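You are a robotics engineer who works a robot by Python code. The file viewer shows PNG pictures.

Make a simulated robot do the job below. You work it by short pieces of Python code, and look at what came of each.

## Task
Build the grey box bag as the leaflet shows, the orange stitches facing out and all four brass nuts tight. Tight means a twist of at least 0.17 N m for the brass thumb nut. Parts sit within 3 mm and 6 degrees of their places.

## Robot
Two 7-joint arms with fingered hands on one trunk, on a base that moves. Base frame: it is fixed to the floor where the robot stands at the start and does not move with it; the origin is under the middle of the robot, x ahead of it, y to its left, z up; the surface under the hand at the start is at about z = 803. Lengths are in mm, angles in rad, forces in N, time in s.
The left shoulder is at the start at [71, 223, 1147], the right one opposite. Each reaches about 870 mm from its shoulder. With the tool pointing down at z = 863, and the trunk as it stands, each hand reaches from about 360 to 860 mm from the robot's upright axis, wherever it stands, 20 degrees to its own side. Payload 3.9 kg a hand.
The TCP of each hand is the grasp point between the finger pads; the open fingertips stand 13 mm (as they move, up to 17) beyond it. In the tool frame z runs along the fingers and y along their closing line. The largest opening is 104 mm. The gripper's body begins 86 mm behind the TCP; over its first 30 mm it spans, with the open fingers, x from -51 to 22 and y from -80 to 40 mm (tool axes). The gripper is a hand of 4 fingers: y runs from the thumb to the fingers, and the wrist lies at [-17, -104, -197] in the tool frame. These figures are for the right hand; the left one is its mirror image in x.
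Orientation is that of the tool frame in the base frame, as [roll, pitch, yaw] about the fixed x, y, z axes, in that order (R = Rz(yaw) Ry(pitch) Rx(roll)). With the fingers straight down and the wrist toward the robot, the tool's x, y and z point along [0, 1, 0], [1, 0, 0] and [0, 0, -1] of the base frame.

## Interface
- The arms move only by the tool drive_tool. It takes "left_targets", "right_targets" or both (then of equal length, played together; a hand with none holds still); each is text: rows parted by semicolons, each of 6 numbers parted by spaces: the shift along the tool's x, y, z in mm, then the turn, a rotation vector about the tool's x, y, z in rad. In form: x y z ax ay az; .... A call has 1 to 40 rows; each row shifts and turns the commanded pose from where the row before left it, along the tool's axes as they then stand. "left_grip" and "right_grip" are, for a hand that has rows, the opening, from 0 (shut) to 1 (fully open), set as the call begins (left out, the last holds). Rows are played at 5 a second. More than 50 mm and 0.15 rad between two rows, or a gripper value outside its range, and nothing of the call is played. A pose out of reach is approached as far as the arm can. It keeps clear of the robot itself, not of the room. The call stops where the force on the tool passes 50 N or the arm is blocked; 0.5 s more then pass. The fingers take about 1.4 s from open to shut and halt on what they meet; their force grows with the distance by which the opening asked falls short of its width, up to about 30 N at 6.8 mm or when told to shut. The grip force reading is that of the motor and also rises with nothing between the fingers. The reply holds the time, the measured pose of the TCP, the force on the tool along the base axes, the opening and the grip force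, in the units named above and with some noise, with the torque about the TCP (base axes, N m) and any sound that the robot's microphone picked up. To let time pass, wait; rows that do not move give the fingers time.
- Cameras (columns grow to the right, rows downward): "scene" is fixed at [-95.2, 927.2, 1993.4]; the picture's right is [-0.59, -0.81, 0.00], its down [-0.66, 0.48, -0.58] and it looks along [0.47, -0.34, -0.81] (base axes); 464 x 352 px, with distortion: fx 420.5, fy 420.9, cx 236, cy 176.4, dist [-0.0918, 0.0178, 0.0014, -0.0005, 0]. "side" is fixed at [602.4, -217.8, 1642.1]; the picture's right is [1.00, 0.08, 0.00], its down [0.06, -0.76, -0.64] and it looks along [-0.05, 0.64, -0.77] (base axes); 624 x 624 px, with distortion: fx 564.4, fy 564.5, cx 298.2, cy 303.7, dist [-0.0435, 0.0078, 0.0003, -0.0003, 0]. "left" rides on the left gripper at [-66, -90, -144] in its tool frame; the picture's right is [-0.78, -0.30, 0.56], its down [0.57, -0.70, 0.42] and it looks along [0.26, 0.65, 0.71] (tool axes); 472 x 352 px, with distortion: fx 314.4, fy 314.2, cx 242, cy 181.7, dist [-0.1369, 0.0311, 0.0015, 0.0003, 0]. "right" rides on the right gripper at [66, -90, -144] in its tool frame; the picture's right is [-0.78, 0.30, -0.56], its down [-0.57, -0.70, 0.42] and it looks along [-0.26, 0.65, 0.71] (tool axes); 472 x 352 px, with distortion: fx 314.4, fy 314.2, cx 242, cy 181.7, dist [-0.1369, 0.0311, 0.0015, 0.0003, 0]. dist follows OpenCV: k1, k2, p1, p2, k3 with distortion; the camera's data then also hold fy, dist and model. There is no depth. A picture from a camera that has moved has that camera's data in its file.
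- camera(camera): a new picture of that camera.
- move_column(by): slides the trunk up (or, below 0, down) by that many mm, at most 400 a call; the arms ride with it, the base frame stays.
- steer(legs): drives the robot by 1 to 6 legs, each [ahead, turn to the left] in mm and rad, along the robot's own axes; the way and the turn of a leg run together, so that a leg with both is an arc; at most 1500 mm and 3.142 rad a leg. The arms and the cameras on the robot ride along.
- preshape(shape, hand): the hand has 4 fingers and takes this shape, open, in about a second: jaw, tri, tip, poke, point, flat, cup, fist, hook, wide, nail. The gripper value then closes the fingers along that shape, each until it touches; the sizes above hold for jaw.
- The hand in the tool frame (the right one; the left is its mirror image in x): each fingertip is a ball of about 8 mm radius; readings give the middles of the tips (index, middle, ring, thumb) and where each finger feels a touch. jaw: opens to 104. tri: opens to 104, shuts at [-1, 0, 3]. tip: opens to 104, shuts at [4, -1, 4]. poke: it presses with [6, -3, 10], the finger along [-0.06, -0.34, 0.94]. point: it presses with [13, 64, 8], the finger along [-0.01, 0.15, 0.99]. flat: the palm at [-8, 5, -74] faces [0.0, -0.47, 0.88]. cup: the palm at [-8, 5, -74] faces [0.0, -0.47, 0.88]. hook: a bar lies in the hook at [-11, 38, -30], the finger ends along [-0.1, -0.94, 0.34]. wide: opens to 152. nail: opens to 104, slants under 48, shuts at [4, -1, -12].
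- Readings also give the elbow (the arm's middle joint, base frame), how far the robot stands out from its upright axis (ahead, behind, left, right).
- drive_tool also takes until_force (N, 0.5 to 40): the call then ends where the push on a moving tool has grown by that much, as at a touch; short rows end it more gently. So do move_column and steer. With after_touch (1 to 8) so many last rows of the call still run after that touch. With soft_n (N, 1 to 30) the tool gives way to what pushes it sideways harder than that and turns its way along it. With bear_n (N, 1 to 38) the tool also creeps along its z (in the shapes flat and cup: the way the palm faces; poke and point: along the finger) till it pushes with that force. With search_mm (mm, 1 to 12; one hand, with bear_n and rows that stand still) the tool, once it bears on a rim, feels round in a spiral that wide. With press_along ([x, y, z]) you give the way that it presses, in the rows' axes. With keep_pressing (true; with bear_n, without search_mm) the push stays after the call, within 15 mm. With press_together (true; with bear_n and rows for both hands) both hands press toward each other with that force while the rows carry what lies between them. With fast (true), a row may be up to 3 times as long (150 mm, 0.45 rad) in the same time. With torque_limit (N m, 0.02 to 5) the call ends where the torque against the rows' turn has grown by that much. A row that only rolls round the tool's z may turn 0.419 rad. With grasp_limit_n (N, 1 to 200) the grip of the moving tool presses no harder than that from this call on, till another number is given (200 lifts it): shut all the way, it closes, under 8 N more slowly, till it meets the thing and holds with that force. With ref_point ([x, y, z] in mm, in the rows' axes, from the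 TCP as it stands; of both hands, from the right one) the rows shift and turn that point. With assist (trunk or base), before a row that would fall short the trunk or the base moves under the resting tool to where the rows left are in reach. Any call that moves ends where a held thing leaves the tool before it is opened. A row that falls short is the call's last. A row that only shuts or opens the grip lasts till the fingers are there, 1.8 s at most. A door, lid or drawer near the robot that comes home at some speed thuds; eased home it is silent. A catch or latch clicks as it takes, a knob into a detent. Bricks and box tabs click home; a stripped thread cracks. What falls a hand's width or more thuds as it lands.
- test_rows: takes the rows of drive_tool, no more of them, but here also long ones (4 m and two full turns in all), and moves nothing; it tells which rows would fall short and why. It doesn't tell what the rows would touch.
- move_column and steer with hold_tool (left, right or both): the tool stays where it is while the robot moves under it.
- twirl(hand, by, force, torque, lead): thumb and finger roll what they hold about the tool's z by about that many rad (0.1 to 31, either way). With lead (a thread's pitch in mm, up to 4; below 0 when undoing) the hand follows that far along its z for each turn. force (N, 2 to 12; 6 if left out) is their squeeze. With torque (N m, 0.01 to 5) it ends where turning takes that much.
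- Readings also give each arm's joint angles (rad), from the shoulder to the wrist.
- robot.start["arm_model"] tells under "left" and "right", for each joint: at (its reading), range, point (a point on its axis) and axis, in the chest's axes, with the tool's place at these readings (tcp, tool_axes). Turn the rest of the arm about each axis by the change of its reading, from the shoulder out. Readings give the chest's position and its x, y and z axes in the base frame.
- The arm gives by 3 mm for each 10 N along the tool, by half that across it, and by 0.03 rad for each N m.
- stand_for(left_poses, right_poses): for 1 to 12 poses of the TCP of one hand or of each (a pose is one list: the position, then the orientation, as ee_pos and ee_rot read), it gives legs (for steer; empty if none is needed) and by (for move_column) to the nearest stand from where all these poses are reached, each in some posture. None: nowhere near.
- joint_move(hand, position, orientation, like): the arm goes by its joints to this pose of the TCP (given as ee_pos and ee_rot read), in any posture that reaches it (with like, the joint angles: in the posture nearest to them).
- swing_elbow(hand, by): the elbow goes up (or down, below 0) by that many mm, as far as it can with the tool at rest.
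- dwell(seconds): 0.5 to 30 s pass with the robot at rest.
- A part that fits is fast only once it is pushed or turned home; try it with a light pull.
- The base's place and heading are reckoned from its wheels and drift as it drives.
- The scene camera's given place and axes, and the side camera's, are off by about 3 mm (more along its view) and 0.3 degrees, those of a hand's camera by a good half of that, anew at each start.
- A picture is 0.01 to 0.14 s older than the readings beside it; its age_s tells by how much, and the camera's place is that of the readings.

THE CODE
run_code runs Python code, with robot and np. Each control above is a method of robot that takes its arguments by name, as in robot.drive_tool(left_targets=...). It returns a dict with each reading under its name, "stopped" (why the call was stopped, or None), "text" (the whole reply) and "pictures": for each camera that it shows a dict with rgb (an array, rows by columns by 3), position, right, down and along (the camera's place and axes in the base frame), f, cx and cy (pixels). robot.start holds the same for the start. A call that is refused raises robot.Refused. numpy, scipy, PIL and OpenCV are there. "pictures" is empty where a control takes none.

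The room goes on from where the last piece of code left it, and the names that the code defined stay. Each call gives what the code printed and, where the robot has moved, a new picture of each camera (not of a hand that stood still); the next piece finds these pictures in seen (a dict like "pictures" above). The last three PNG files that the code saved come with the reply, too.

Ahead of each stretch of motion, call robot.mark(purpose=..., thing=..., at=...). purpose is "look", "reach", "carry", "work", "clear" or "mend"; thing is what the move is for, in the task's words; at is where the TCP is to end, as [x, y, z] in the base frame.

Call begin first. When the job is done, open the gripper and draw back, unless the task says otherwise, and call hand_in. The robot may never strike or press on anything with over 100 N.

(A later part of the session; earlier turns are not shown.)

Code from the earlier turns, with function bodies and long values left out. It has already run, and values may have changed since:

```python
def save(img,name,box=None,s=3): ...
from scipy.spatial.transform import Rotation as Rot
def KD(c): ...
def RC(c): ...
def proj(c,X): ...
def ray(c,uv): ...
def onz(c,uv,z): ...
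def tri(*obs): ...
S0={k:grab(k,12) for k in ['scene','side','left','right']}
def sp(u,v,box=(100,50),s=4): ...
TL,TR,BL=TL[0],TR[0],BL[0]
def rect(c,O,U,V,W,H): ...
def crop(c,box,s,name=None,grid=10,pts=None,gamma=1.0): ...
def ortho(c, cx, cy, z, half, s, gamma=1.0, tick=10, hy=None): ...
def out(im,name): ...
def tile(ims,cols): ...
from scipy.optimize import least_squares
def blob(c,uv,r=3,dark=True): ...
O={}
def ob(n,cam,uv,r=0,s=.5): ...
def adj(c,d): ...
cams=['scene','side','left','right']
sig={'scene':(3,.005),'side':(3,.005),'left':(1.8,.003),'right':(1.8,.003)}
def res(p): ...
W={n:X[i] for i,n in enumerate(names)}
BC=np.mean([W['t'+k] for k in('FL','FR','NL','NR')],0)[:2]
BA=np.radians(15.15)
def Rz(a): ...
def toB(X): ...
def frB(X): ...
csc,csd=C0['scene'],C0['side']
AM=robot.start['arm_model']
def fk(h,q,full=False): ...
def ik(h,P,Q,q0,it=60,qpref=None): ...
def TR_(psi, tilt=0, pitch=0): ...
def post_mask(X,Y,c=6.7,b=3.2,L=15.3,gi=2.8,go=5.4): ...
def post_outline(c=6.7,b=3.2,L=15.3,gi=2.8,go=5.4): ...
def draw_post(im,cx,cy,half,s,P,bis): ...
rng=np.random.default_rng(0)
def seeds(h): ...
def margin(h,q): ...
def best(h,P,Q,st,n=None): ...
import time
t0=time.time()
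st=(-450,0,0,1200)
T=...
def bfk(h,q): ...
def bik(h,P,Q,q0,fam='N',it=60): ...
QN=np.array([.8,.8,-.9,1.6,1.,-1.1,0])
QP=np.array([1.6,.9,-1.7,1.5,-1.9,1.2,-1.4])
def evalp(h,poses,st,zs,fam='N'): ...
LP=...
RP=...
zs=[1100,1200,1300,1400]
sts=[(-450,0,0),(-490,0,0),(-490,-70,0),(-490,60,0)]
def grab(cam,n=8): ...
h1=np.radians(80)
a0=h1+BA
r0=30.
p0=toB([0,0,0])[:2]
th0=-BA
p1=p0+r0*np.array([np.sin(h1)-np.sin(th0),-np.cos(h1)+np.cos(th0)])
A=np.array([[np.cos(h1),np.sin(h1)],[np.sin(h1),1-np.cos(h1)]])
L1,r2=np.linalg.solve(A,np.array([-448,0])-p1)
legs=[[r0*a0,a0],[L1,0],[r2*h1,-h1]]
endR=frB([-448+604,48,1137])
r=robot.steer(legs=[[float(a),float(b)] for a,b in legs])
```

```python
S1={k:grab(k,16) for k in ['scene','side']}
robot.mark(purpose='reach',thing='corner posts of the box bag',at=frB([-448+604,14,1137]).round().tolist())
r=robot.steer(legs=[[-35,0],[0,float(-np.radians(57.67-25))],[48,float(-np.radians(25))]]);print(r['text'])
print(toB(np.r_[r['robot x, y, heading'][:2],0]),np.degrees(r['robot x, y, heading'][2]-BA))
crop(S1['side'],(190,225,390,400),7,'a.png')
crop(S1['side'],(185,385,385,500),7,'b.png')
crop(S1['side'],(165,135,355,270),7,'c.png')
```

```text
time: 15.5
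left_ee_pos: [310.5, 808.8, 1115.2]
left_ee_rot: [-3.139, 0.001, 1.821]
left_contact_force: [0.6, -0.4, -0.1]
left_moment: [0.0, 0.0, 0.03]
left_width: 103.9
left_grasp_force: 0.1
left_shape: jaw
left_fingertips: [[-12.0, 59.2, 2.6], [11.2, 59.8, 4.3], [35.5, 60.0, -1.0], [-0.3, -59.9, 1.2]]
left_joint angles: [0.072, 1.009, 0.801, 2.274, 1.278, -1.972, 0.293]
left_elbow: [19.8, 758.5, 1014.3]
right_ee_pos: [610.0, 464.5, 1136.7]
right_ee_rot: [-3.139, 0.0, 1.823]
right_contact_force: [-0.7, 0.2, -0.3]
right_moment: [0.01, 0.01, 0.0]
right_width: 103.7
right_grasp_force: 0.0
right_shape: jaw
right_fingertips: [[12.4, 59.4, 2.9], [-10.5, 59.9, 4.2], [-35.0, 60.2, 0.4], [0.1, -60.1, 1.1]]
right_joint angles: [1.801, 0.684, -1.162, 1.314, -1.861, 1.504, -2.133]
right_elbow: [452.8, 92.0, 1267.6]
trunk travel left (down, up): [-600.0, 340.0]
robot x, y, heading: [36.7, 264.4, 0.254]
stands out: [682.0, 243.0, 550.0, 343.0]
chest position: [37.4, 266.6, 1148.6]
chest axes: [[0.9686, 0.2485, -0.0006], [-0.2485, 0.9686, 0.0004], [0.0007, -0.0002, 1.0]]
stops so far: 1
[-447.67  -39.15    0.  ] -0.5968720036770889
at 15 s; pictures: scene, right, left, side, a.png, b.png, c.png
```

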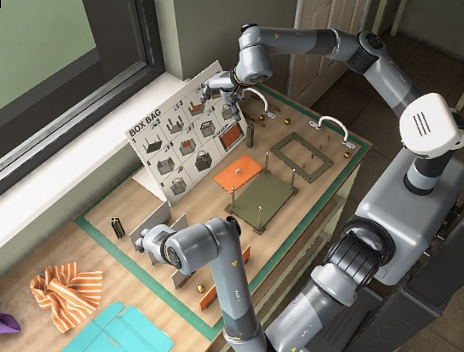

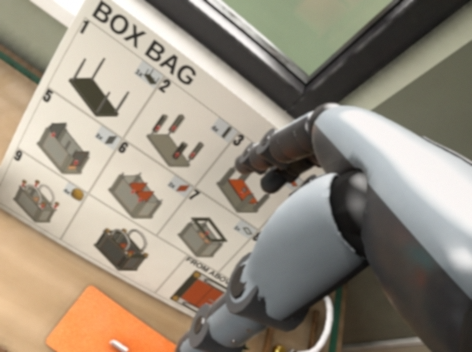

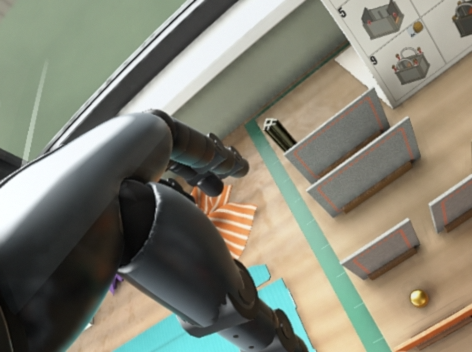

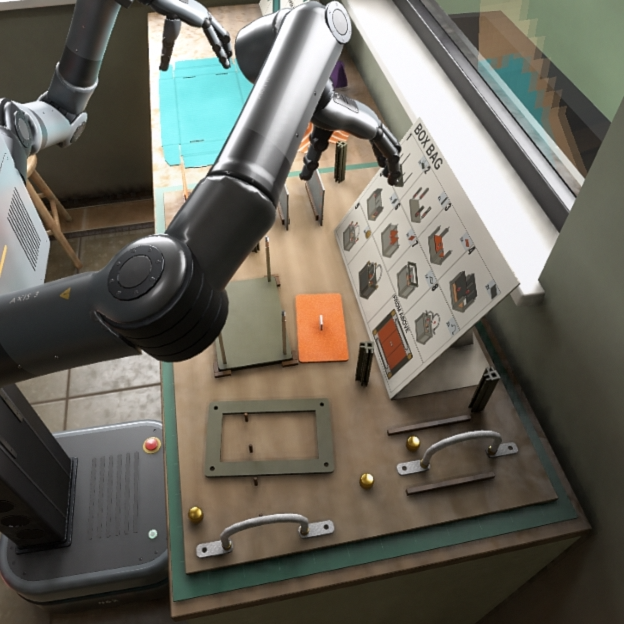

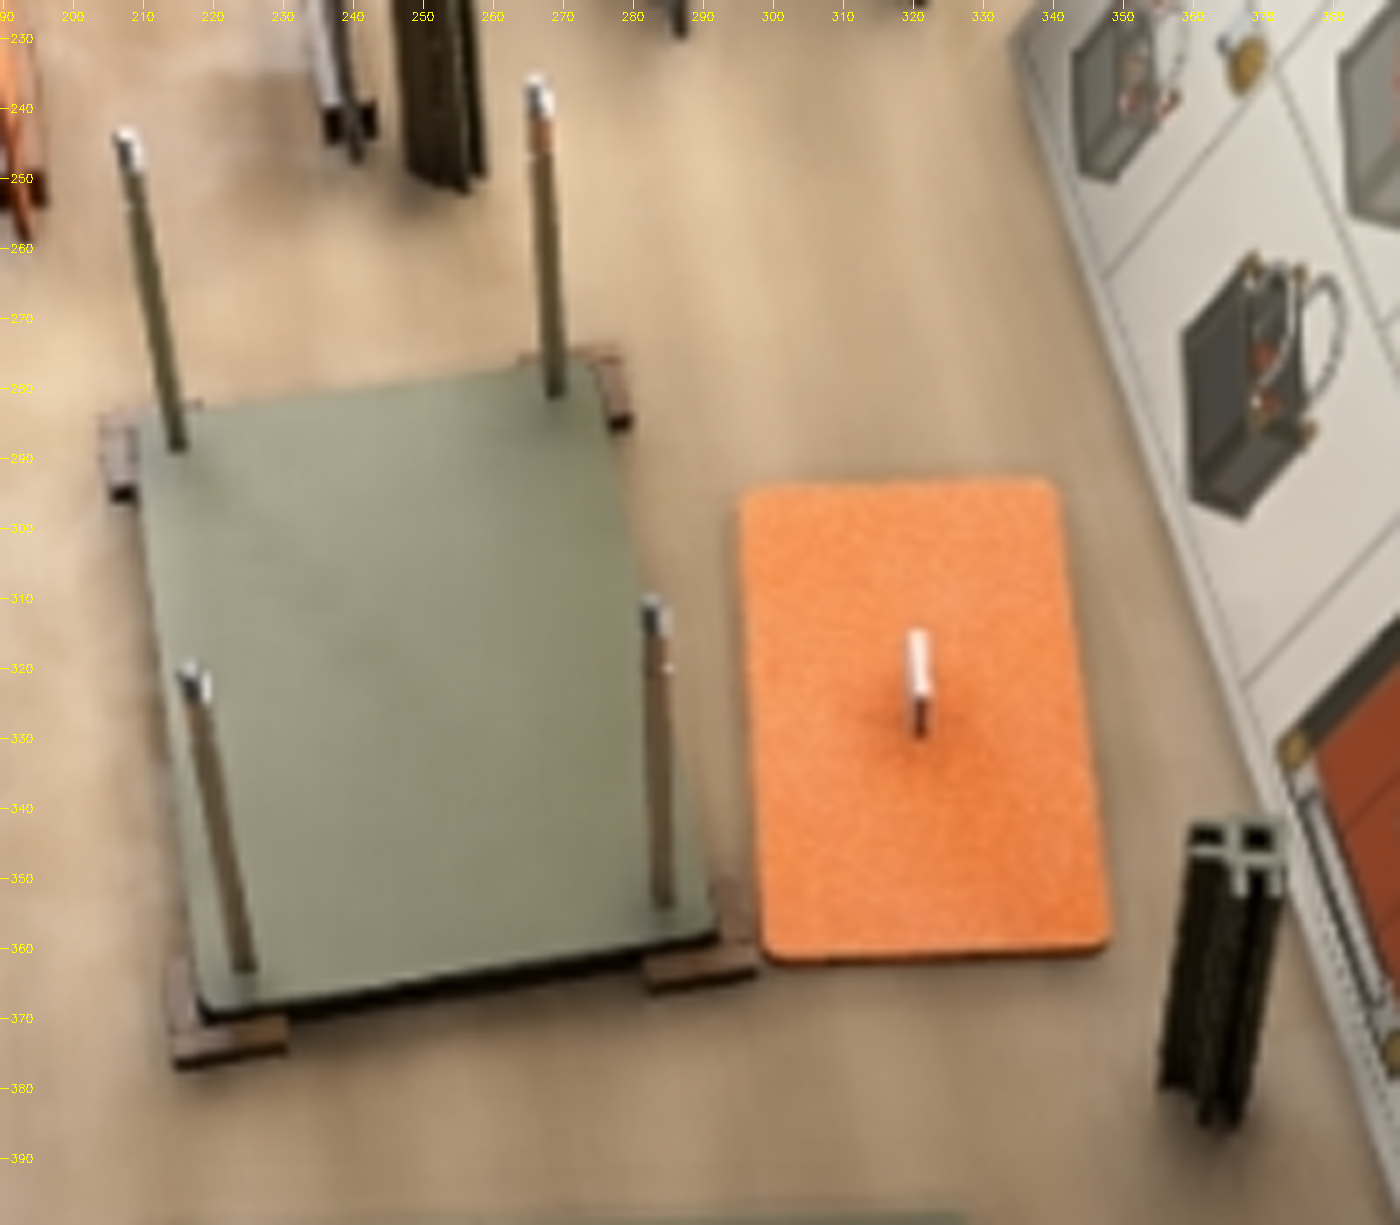

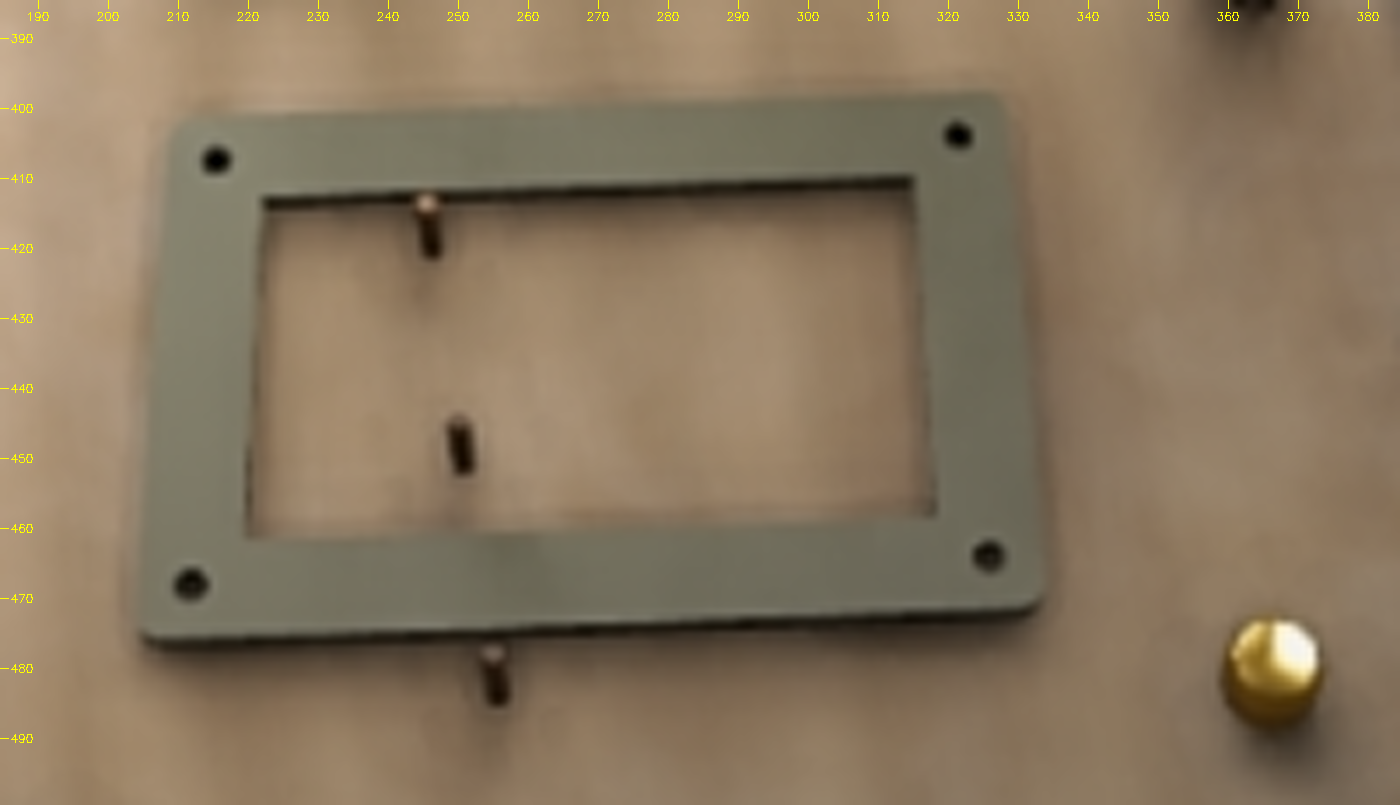

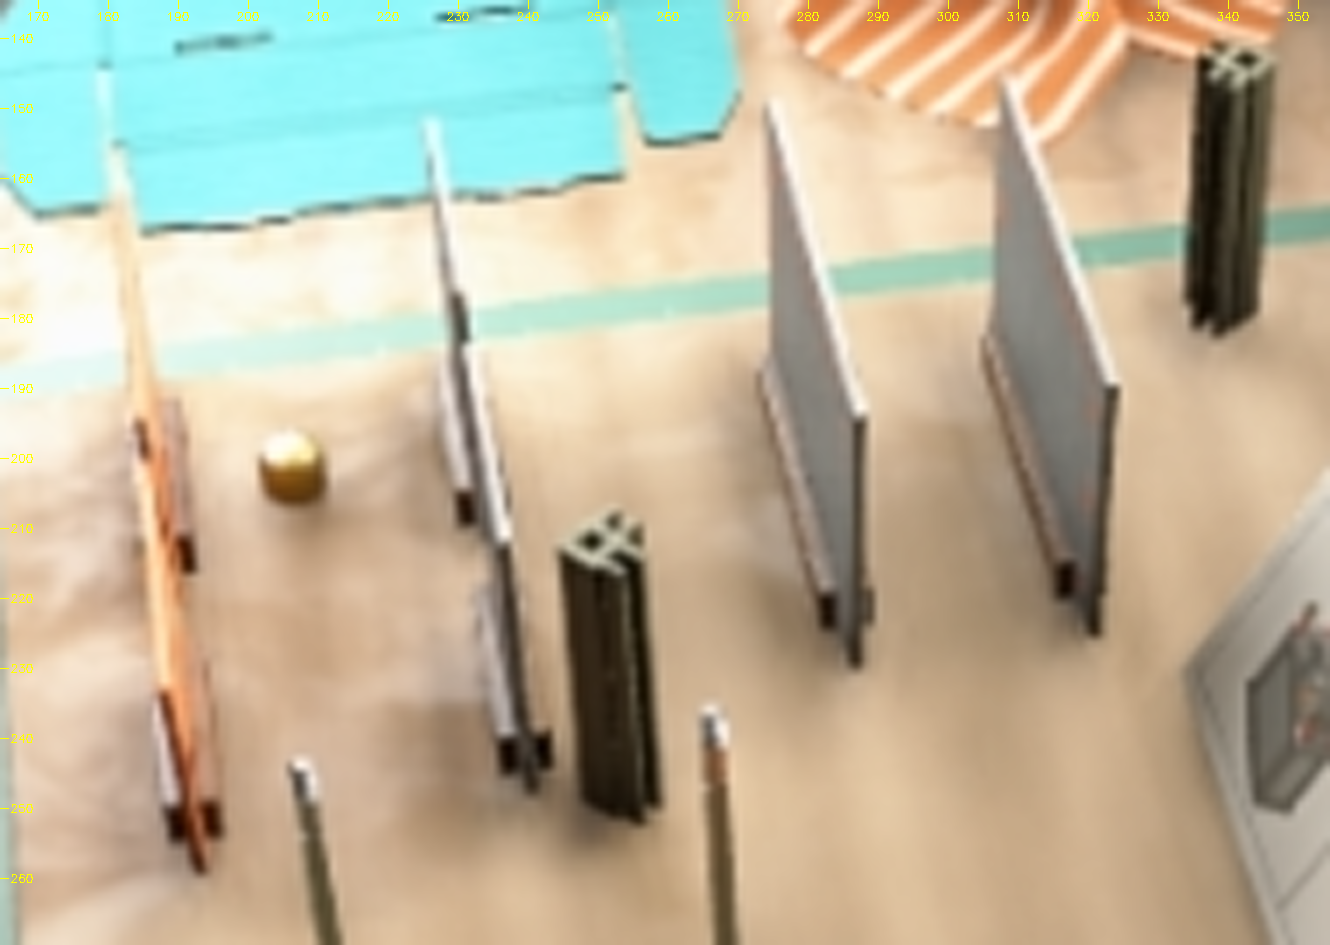

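```python
S2={k:grab(k,12) for k in ['scene','left','right']}
print(S2['left']['sd'],S2['right']['sd'])
out(rect(S2['right'],TL,TR-TL,BL-TL,1400,1100),'a.png')
crop(S2['left'],(250,60,472,352),5,'b.png',pts=[W['pA'],W['n1'],BL])
crop(S2['right'],(0,0,270,352),4,'c.png',pts=[TL,BL,W['lin_fl'],W['lin_nl']])
```

```text
[0. 0. 0.] [0. 0. 0.]
at 15 s; pictures: a.png, b.png, c.png
```

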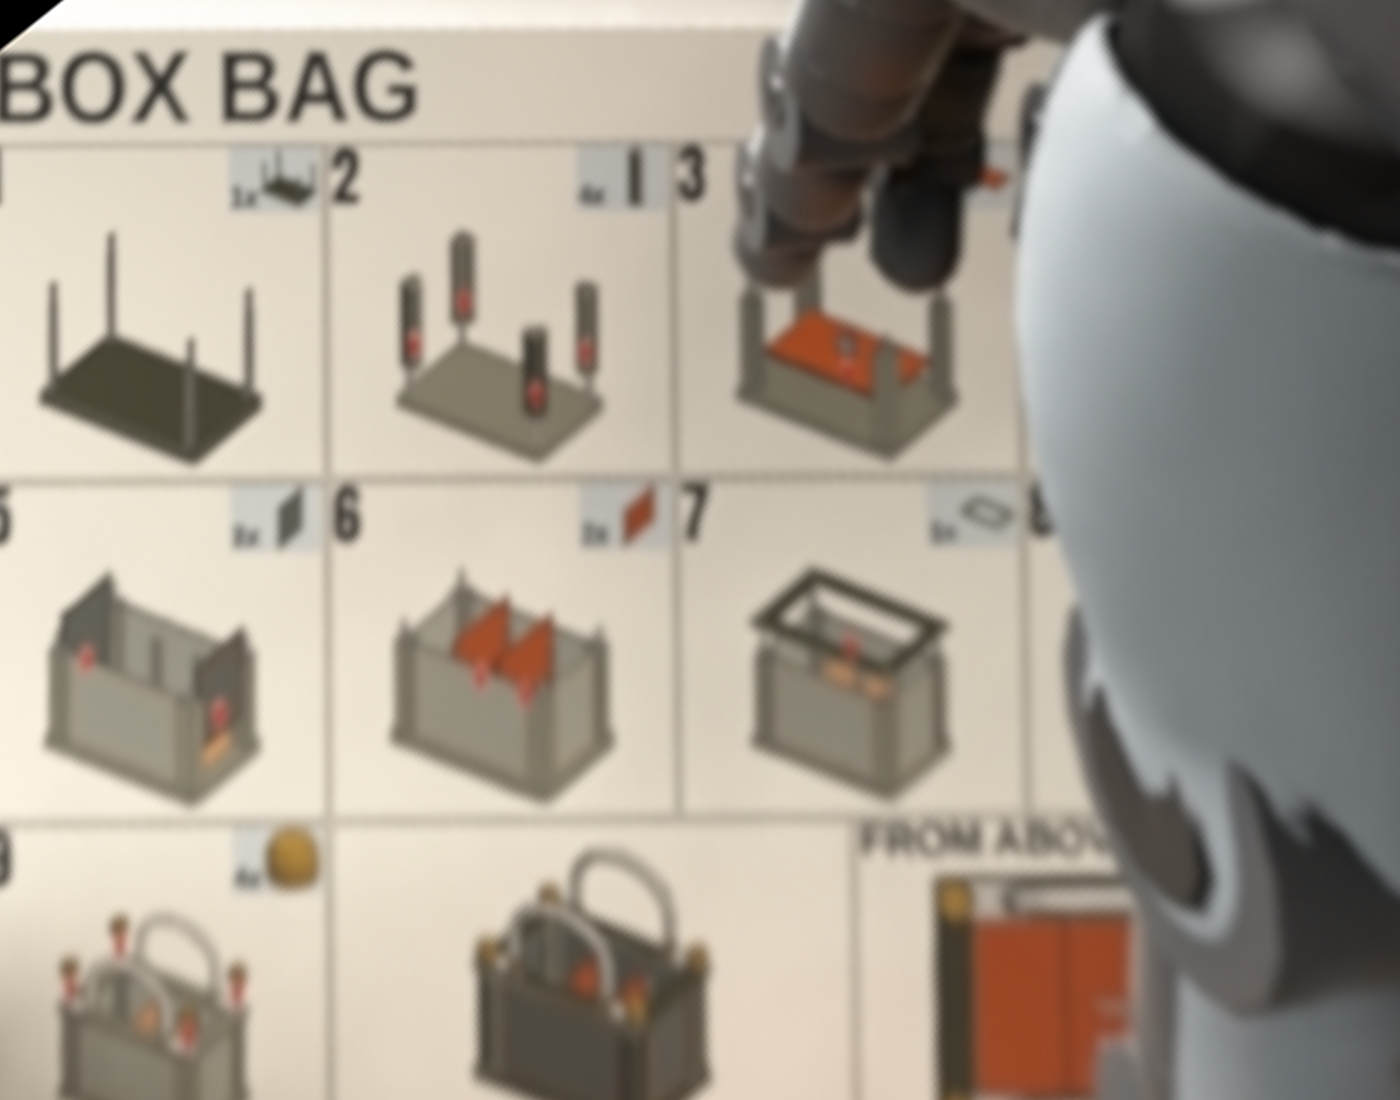

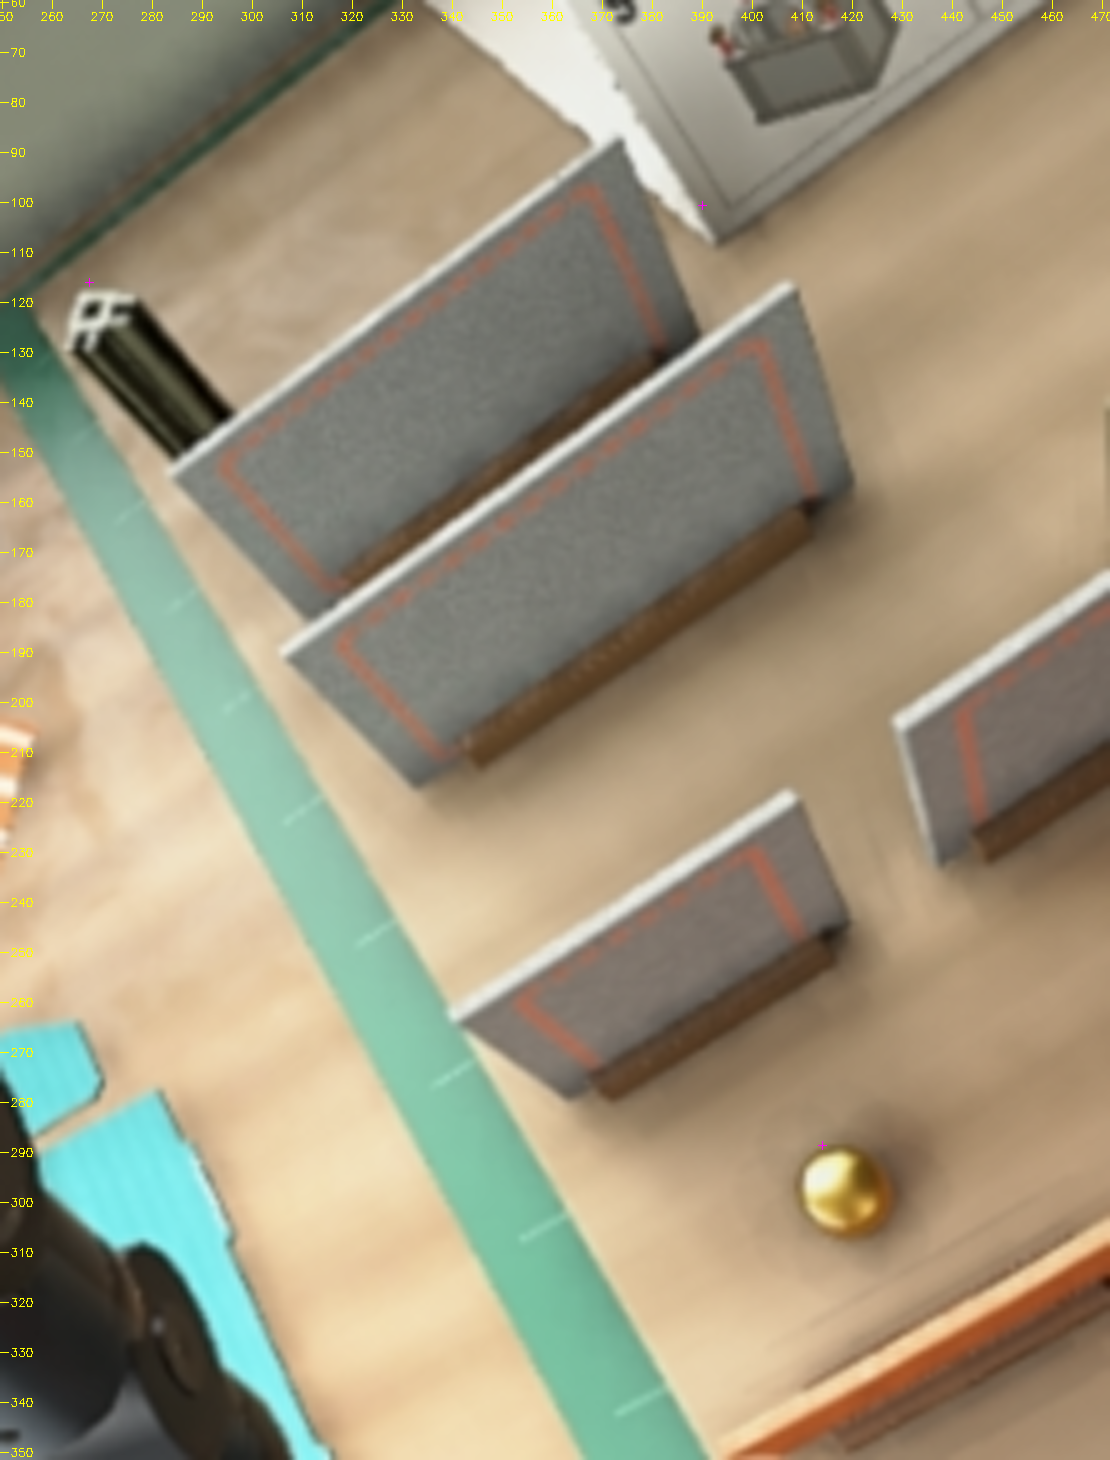

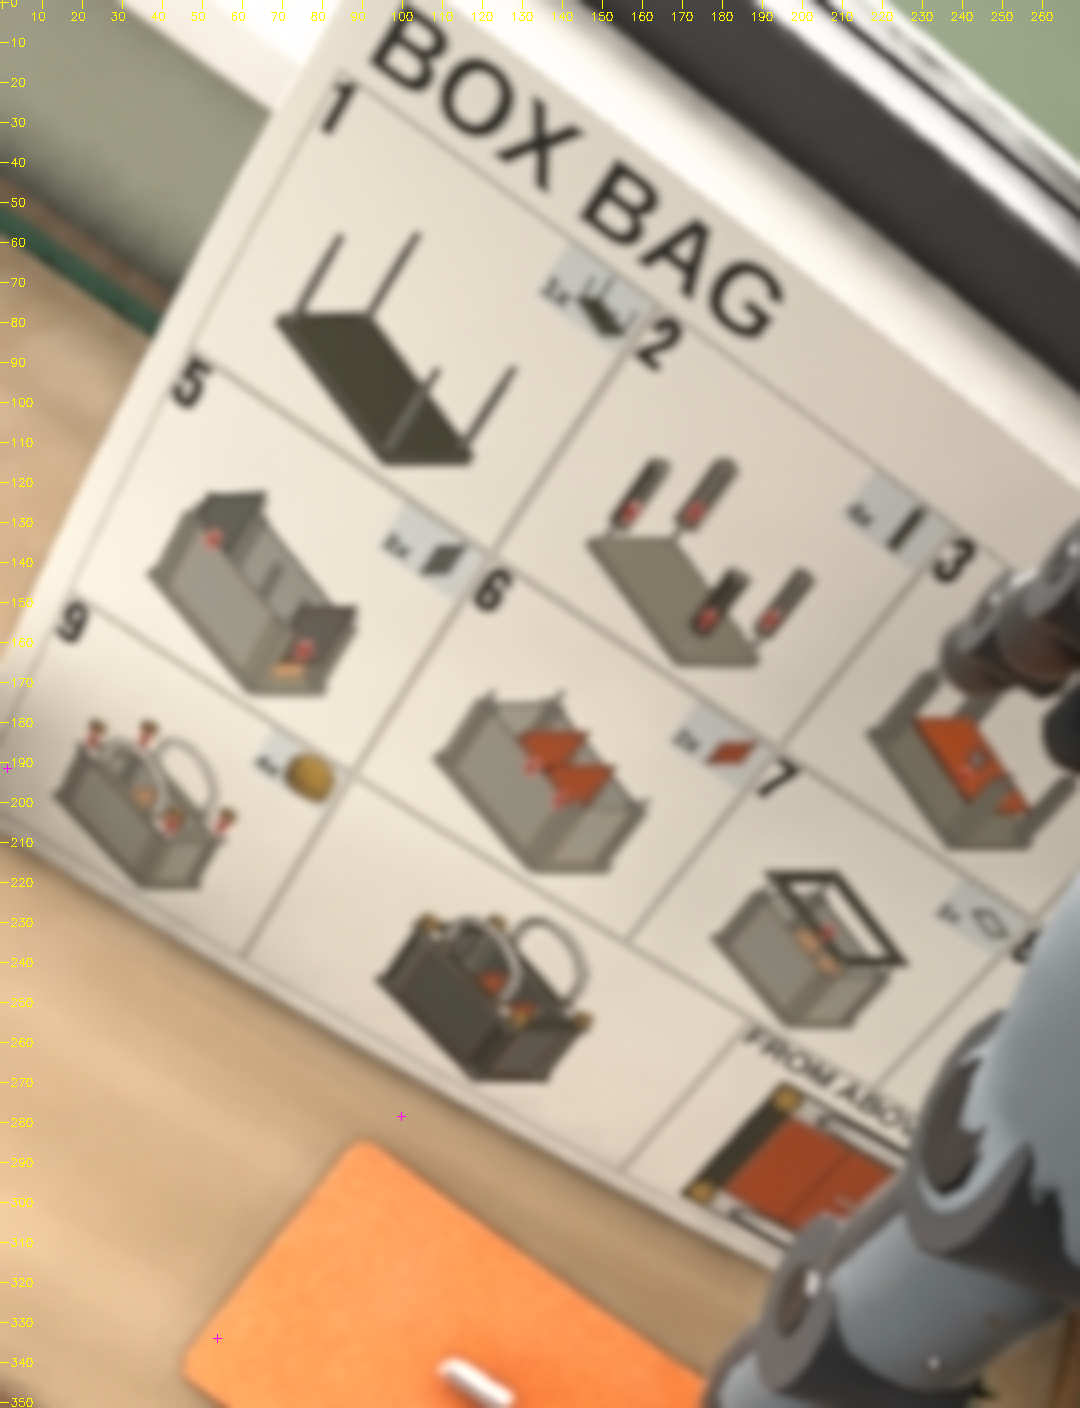

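```python
PICS={};OBS=[];LOBS=[]
def addpic(name,p,cam,epoch=1): p['cam']=cam;p['epoch']=epoch;p['name']=name;PICS[name]=p;return p
for k in cams: addpic(k+'0',S0[k],k,0)
addpic('side1',S1['side'],'side',0)
for k in('left','right'): addpic(k+'2',S2[k],k,1)
addpic('scene2',S2['scene'],'scene',0)
def ob(n,pic,uv,r=0,s=.5):
    if r: uv=blob(PICS[pic],uv,r); s=.25
    OBS.append((n,pic,np.array(uv,float),s))
for n in O:
    if n[0] in 'tb' and n[1:] in('FL','FR','NL','NR'): continue
    for c,uv,s_ in O[n]: OBS.append((n,c+'0',uv,s_))
ob('rim_fl','side1',(321.4,403.8),3.5);ob('rim_nl','side1',(215.5,407.4),3.5)
ob('pA','left2',(268.2,121.8),s=.4);ob('n1','left2',(418.3,298))
for n,a,b,c in[('LW1r',(323.4,189),(166,200.5),(373.5,87.7)),('LW1l',(308,145),(128.3,235.3),(284,154.3)),('LW2r',(287.4,193.2),(184.5,213),(408,116.7)),('LW2l',(274.3,148.5),(146.2,250.3),(306,190.3)),('SW1r',(236.5,212),(219.3,224.8),None),('SW1l',(231.7,183.7),(199,246.3),(428.7,204.3)),('SW2r',(229.8,176),(193,253),(408.3,218.7)),('SW2l',(226,151.3),(171,276.3),(340,263)),('D1r',(187.7,233),(249.7,245.3),None),('D2r',(184.4,194.3),(223,275.3),None)]:
    ob(n,'side1',a);ob(n,'scene0',b,s=.6)
    if c: ob(n,'left2',c)
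ob('lin_fl','right2',(90,283),s=1);ob('lin_nl','right2',(43.5,341.5),s=1)
SG={'FL':(1,1),'FR':(1,-1),'NL':(-1,1),'NR':(-1,-1)}
PAR={'G0':np.r_[BC,BA],'G1':np.r_[BC+[-14,-3],BA],'ab':np.array([53.1,87.85]),'scene':np.zeros(6),'side':np.zeros(6),'left':np.zeros(6),'right':np.zeros(6)}
F={n:toB(W[n]) for n in W if not(n[0] in 'tb' and n[1:] in SG)}
def camB(p,P=None):
    P=P or PAR; c=dict(p); M=RC(p); pos=np.array(p['position'],float); d=P[p['cam']]
    pos=pos+d[:3]@M; M=Rot.from_rotvec(d[3:]).as_matrix().T@M
    e=P.get('n:'+p.get('name',''))
    if e is not None: pos=pos+e[:3]; M=M@Rot.from_rotvec(e[3:]).as_matrix().T
    G=P['G0'] if p['cam'] in('scene','side') or p.get('epoch',1)==0 else P['G1']
    R=Rz(G[2]); c['position']=(pos-np.r_[G[:2],0])@R; M=M@R
    c['right'],c['down'],c['along']=M; return c
from scipy.ndimage import map_coordinates
def samp(c,uv):
    f=c['rgbf'] if 'rgbf' in c else c['rgb'].astype(float)
    return np.stack([map_coordinates(f[...,k],[uv[...,1],uv[...,0]],order=1,mode='nearest') for k in range(3)],-1)
def barcentre(c,A,B,wmm,rng_=3):
    # centre line of a bar between 3D points A,B: best pair of edges about wmm apart
    a,b=proj(c,[A,B]);t=(b-a)/np.linalg.norm(b-a);n=np.array([-t[1],t[0]])
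    w=wmm*c['f']/((np.add(A,B)/2-c['position'])@c['along'])
    pp=proj(c,np.linspace(A,B,25));s=np.arange(-w/2-rng_-1,w/2+rng_+1,.1)
    pr=samp(c,pp[None]+s[:,None,None]*n).mean(1)
    from scipy.ndimage import gaussian_filter1d
    g=np.linalg.norm(gaussian_filter1d(pr,5,axis=0,order=1),axis=1);bestv=(-1,)
    for k in range(int(w*8),int(w*14)+1):
        v=np.sqrt(g[:-k]*g[k:]);i=v.argmax()
        if v[i]>bestv[0]:bestv=(v[i],(s[i]+s[i+k])/2,k/10)
    return pp[12]+bestv[1]*n,bestv[1],bestv[2]/w*wmm
def rodxy(k,P=None): return (P or PAR)['ab']*SG[k]
def addrod(pic,k,z0,z1,s=.3,rng_=2.5):
    c=camB(PICS[pic]);xy=rodxy(k);uv,off,w=barcentre(c,np.r_[xy,z0],np.r_[xy,z1],5.5,rng_);LOBS.append((k,pic,uv,s,(z0+z1)/2));return round(off,2),round(w,1)
GROUPS=[['hF_n','hF_f','hN_f','hN_n'],['n1','n2','n3','n4'],['pA','pB','pC','pD'],['rim_fr','rim_fl','rim_nr','rim_nl'],['LW1r','LW1l','LW2r','LW2l','SW1r','SW1l','SW2r','SW2l'],['D1r','D2r'],['lin_fl','lin_nl']]
EXTRA=[]
def solve(verbose=True):
    fn=sorted({o[0] for o in OBS})
    for n in fn:
        if n not in F:
            oo=[(camB(PICS[p]),uv) for m,p,uv,s in OBS if m==n]
            F[n]=tri(*oo)[0] if len(oo)>1 else onz(oo[0][0],oo[0][1],820)
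    used=sorted({o[1] for o in OBS+LOBS})
    for p in used:
        if PICS[p]['cam'] in('left','right'): PAR.setdefault('n:'+p,np.zeros(6))
    keys=list(PAR);sz=np.cumsum([0]+[len(PAR[k]) for k in keys])
    byp={p:[o for o in OBS if o[1]==p] for p in used}
    def unpack(x): return {k:x[sz[i]:sz[i+1]] for i,k in enumerate(keys)},dict(zip(fn,x[sz[-1]:].reshape(-1,3)))
    def res(x):
        P,X=unpack(x);C={p:camB(PICS[p],P) for p in used};r=[]
        for p in used:
            oo=byp[p]
            if oo: r.append(((proj(C[p],[X[o[0]] for o in oo])-[o[2] for o in oo])/np.array([o[3] for o in oo])[:,None]).ravel())
        for k,p,uv,s,z in LOBS:
            a,b=proj(C[p],[np.r_[rodxy(k,P),z-5],np.r_[rodxy(k,P),z+5]]);t=(b-a)/np.linalg.norm(b-a);d=uv-(a+b)/2;r.append([(t[0]*d[1]-t[1]*d[0])/s])
        for k in keys:
            if k in sig:r.append(np.r_[P[k][:3]/sig[k][0],P[k][3:]/sig[k][1]])
            if k[:2]=='n:':r.append(np.r_[P[k][:3]/.45,P[k][3:]/.0011])
        for g in GROUPS:
            z=np.array([X[n][2] for n in g if n in X]);r.append((z-z.mean())/.25)
        for f in EXTRA:r.append(f(P,X))
        return np.concatenate(r)
    s=least_squares(res,np.r_[np.concatenate([PAR[k] for k in keys]),np.concatenate([F[n] for n in fn])],x_scale='jac',loss='soft_l1',f_scale=2,max_nfev=15)
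    P,X=unpack(s.x);PAR.update(P);F.update(X)
    cov=np.linalg.pinv(s.jac.T@s.jac);sdv=unpack(np.sqrt(np.diag(cov)))[0]
    if verbose:
        print('rms',np.sqrt(np.mean(s.fun**2)).round(2),'ab',PAR['ab'],'G1',PAR['G1']*[1,1,57.3],'sd',sdv['G1']*[1,1,57.3])
        for k in cams:print(k,PAR[k]*[1,1,1,57.3,57.3,57.3],sdv[k]*[1,1,1,57.3,57.3,57.3])
        for n,p,uv,s_ in OBS:
            e=proj(camB(PICS[p]),F[n])-uv
            if np.abs(e).max()>2.2*s_:print('  big',n,p,e)
for p,ks in(('side1',SG),('left0',SG),('scene2',SG)):
    for k in ks: print(p,k,addrod(p,k,835,870,.3 if p!='scene2' else .4),addrod(p,k,880,915,.3 if p!='scene2' else .4))
solve()
for n in F:print(n,F[n],end='; ')
```

```text
side1 FL (np.float64(-0.33), np.float64(6.5)) (np.float64(-0.38), np.float64(6.3))
side1 FR (np.float64(-0.1), np.float64(5.9)) (np.float64(-0.11), np.float64(6.5))
side1 NL (np.float64(-0.0), np.float64(5.9)) (np.float64(-0.05), np.float64(5.7))
side1 NR (np.float64(0.33), np.float64(5.9)) (np.float64(0.22), np.float64(5.9))
left0 FL (np.float64(1.53), np.float64(6.7)) (np.float64(1.68), np.float64(7.0))
left0 FR (np.float64(2.71), np.float64(5.0)) (np.float64(2.95), np.float64(4.9))
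left0 NL (np.float64(1.43), np.float64(7.7)) (np.float64(1.51), np.float64(7.6))
left0 NR (np.float64(1.78), np.float64(7.7)) (np.float64(3.54), np.float64(4.4))
scene2 FL (np.float64(-1.11), np.float64(4.1)) (np.float64(-0.19), np.float64(6.8))
scene2 FR (np.float64(1.54), np.float64(4.4)) (np.float64(-0.19), np.float64(7.6))
scene2 NL (np.float64(-1.14), np.float64(5.9)) (np.float64(-1.26), np.float64(4.5))
scene2 NR (np.float64(-0.19), np.float64(6.9)) (np.float64(-0.36), np.float64(7.7))
rms 0.48 ab [52.85 88.73] G1 [446.98 420.47  15.38] sd [1.87 1.74 0.25]
scene [ 1.22 -0.47  1.29 -0.03  0.02 -0.29] [2.61 2.58 2.76 0.11 0.11 0.16]
side [-0.43 -0.73 -1.2  -0.08  0.01  0.13] [2.18 2.15 2.12 0.11 0.13 0.12]
left [-0.99  1.32  0.16 -0.1  -0.04 -0.06] [1.48 1.52 1.38 0.13 0.13 0.13]
right [ 0.76  0.13  0.67 -0.08  0.13  0.08] [1.48 1.49 1.42 0.15 0.16 0.14]
rim_fr [  81.3  -300.23  819.25]; hF_n [ 198.33 -327.93  817.37]; hF_f [ 373.96 -327.92  817.38]; hN_f [  60.9  -392.65  817.38]; hN_n [-114.3  -392.49  817.37]; n1 [-48.64 355.99 820.26]; n2 [ 223.56 -292.4   820.27]; n3 [ 135.67 -338.26  820.27]; n4 [-122.47 -342.04  820.28]; pA [267.5  386.98 913.04]; pB [ 33.45 194.72 913.05]; pC [ 180.29 -155.96  913.03]; pD [ 352.28 -247.18  913.03]; lin_fl [184.78  36.71 816.77]; lin_nl [ 97.08  49.27 816.75]; brd_nr [-142.31 -417.89  815.52]; rim_nr [ -92.12 -274.17  819.21]; rim_fl [  96.95 -195.59  819.18]; D1r [-90.74 185.45 887.03]; D2r [-90.52 305.09 887.04]; LW1l [190.64 393.56 912.37]; LW1r [190.32 237.15 912.33]; LW2l [115.87 393.91 912.41]; LW2r [116.55 236.13 912.41]; SW1l [  9.92 289.19 912.38]; SW1r [  9.55 199.84 912.37]; SW2l [  8.98 403.77 912.37]; SW2r [  9.09 315.28 912.39]; rim_nl [ -76.7  -169.97  819.21];
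at 15 s; pictures: none, as the robot has not moved
```

```python
def ex1(P,X):
    a,b=P['ab']*2;d=lambda m,n:np.linalg.norm(X[m]-X[n])
    return np.array([d('hF_n','hF_f')-b,d('hN_n','hN_f')-b,d('rim_fr','rim_nr')-b,d('rim_fl','rim_nl')-b,d('rim_fr','rim_fl')-a,d('rim_nr','rim_nl')-a])/.2
EXTRA=[ex1]
PAR['ab']=np.array([53.,87.8])
LOBS.clear()
for p,ks in(('side1',SG),('left0',SG)):
    for k in ks: print(p,k,addrod(p,k,835,870,.3),addrod(p,k,880,915,.3))
solve()
def rodpts(z=(825,942)): return [np.r_[rodxy(k),zz] for k in SG for zz in z]
crop(camB(PICS['left0']),(250,125,472,352),5,'a.png',pts=rodpts((825,860,900,942)))
crop(camB(PICS['side1']),(195,225,305,380),7,'b.png',pts=rodpts((825,860,900,942)))
crop(camB(PICS['scene2']),(215,140,310,240),10,'c.png',pts=rodpts((825,860,900,942)))
```

```text
side1 FL (np.float64(-0.18), np.float64(6.3)) (np.float64(-0.18), np.float64(6.3))
side1 FR (np.float64(-0.05), np.float64(5.7)) (np.float64(0.04), np.float64(6.3))
side1 NL (np.float64(-0.0), np.float64(5.9)) (np.float64(-0.05), np.float64(5.7))
side1 NR (np.float64(0.23), np.float64(6.0)) (np.float64(0.17), np.float64(5.7))
left0 FL (np.float64(-0.47), np.float64(6.7)) (np.float64(-0.53), np.float64(7.0))
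left0 FR (np.float64(0.61), np.float64(5.3)) (np.float64(0.79), np.float64(5.0))
left0 NL (np.float64(-0.57), np.float64(7.7)) (np.float64(-0.59), np.float64(7.6))
left0 NR (np.float64(0.08), np.float64(7.7)) (np.float64(1.68), np.float64(4.9))
rms 0.4 ab [52.8  87.86] G1 [446.75 419.62  15.47] sd [1.86 1.8  0.26]
scene [ 0.89  0.21  1.7  -0.01  0.06 -0.32] [2.64 2.6  2.84 0.11 0.11 0.16]
side [-0.39 -1.69 -2.02 -0.12 -0.04  0.11] [2.13 2.12 2.16 0.11 0.13 0.12]
left [-0.72  1.18  0.67 -0.09 -0.02 -0.05] [1.45 1.52 1.37 0.13 0.13 0.13]
right [ 0.93  0.28  0.29 -0.08  0.12  0.06] [1.5  1.49 1.41 0.15 0.16 0.13]
at 15 s; pictures: a.png, b.png, c.png
```

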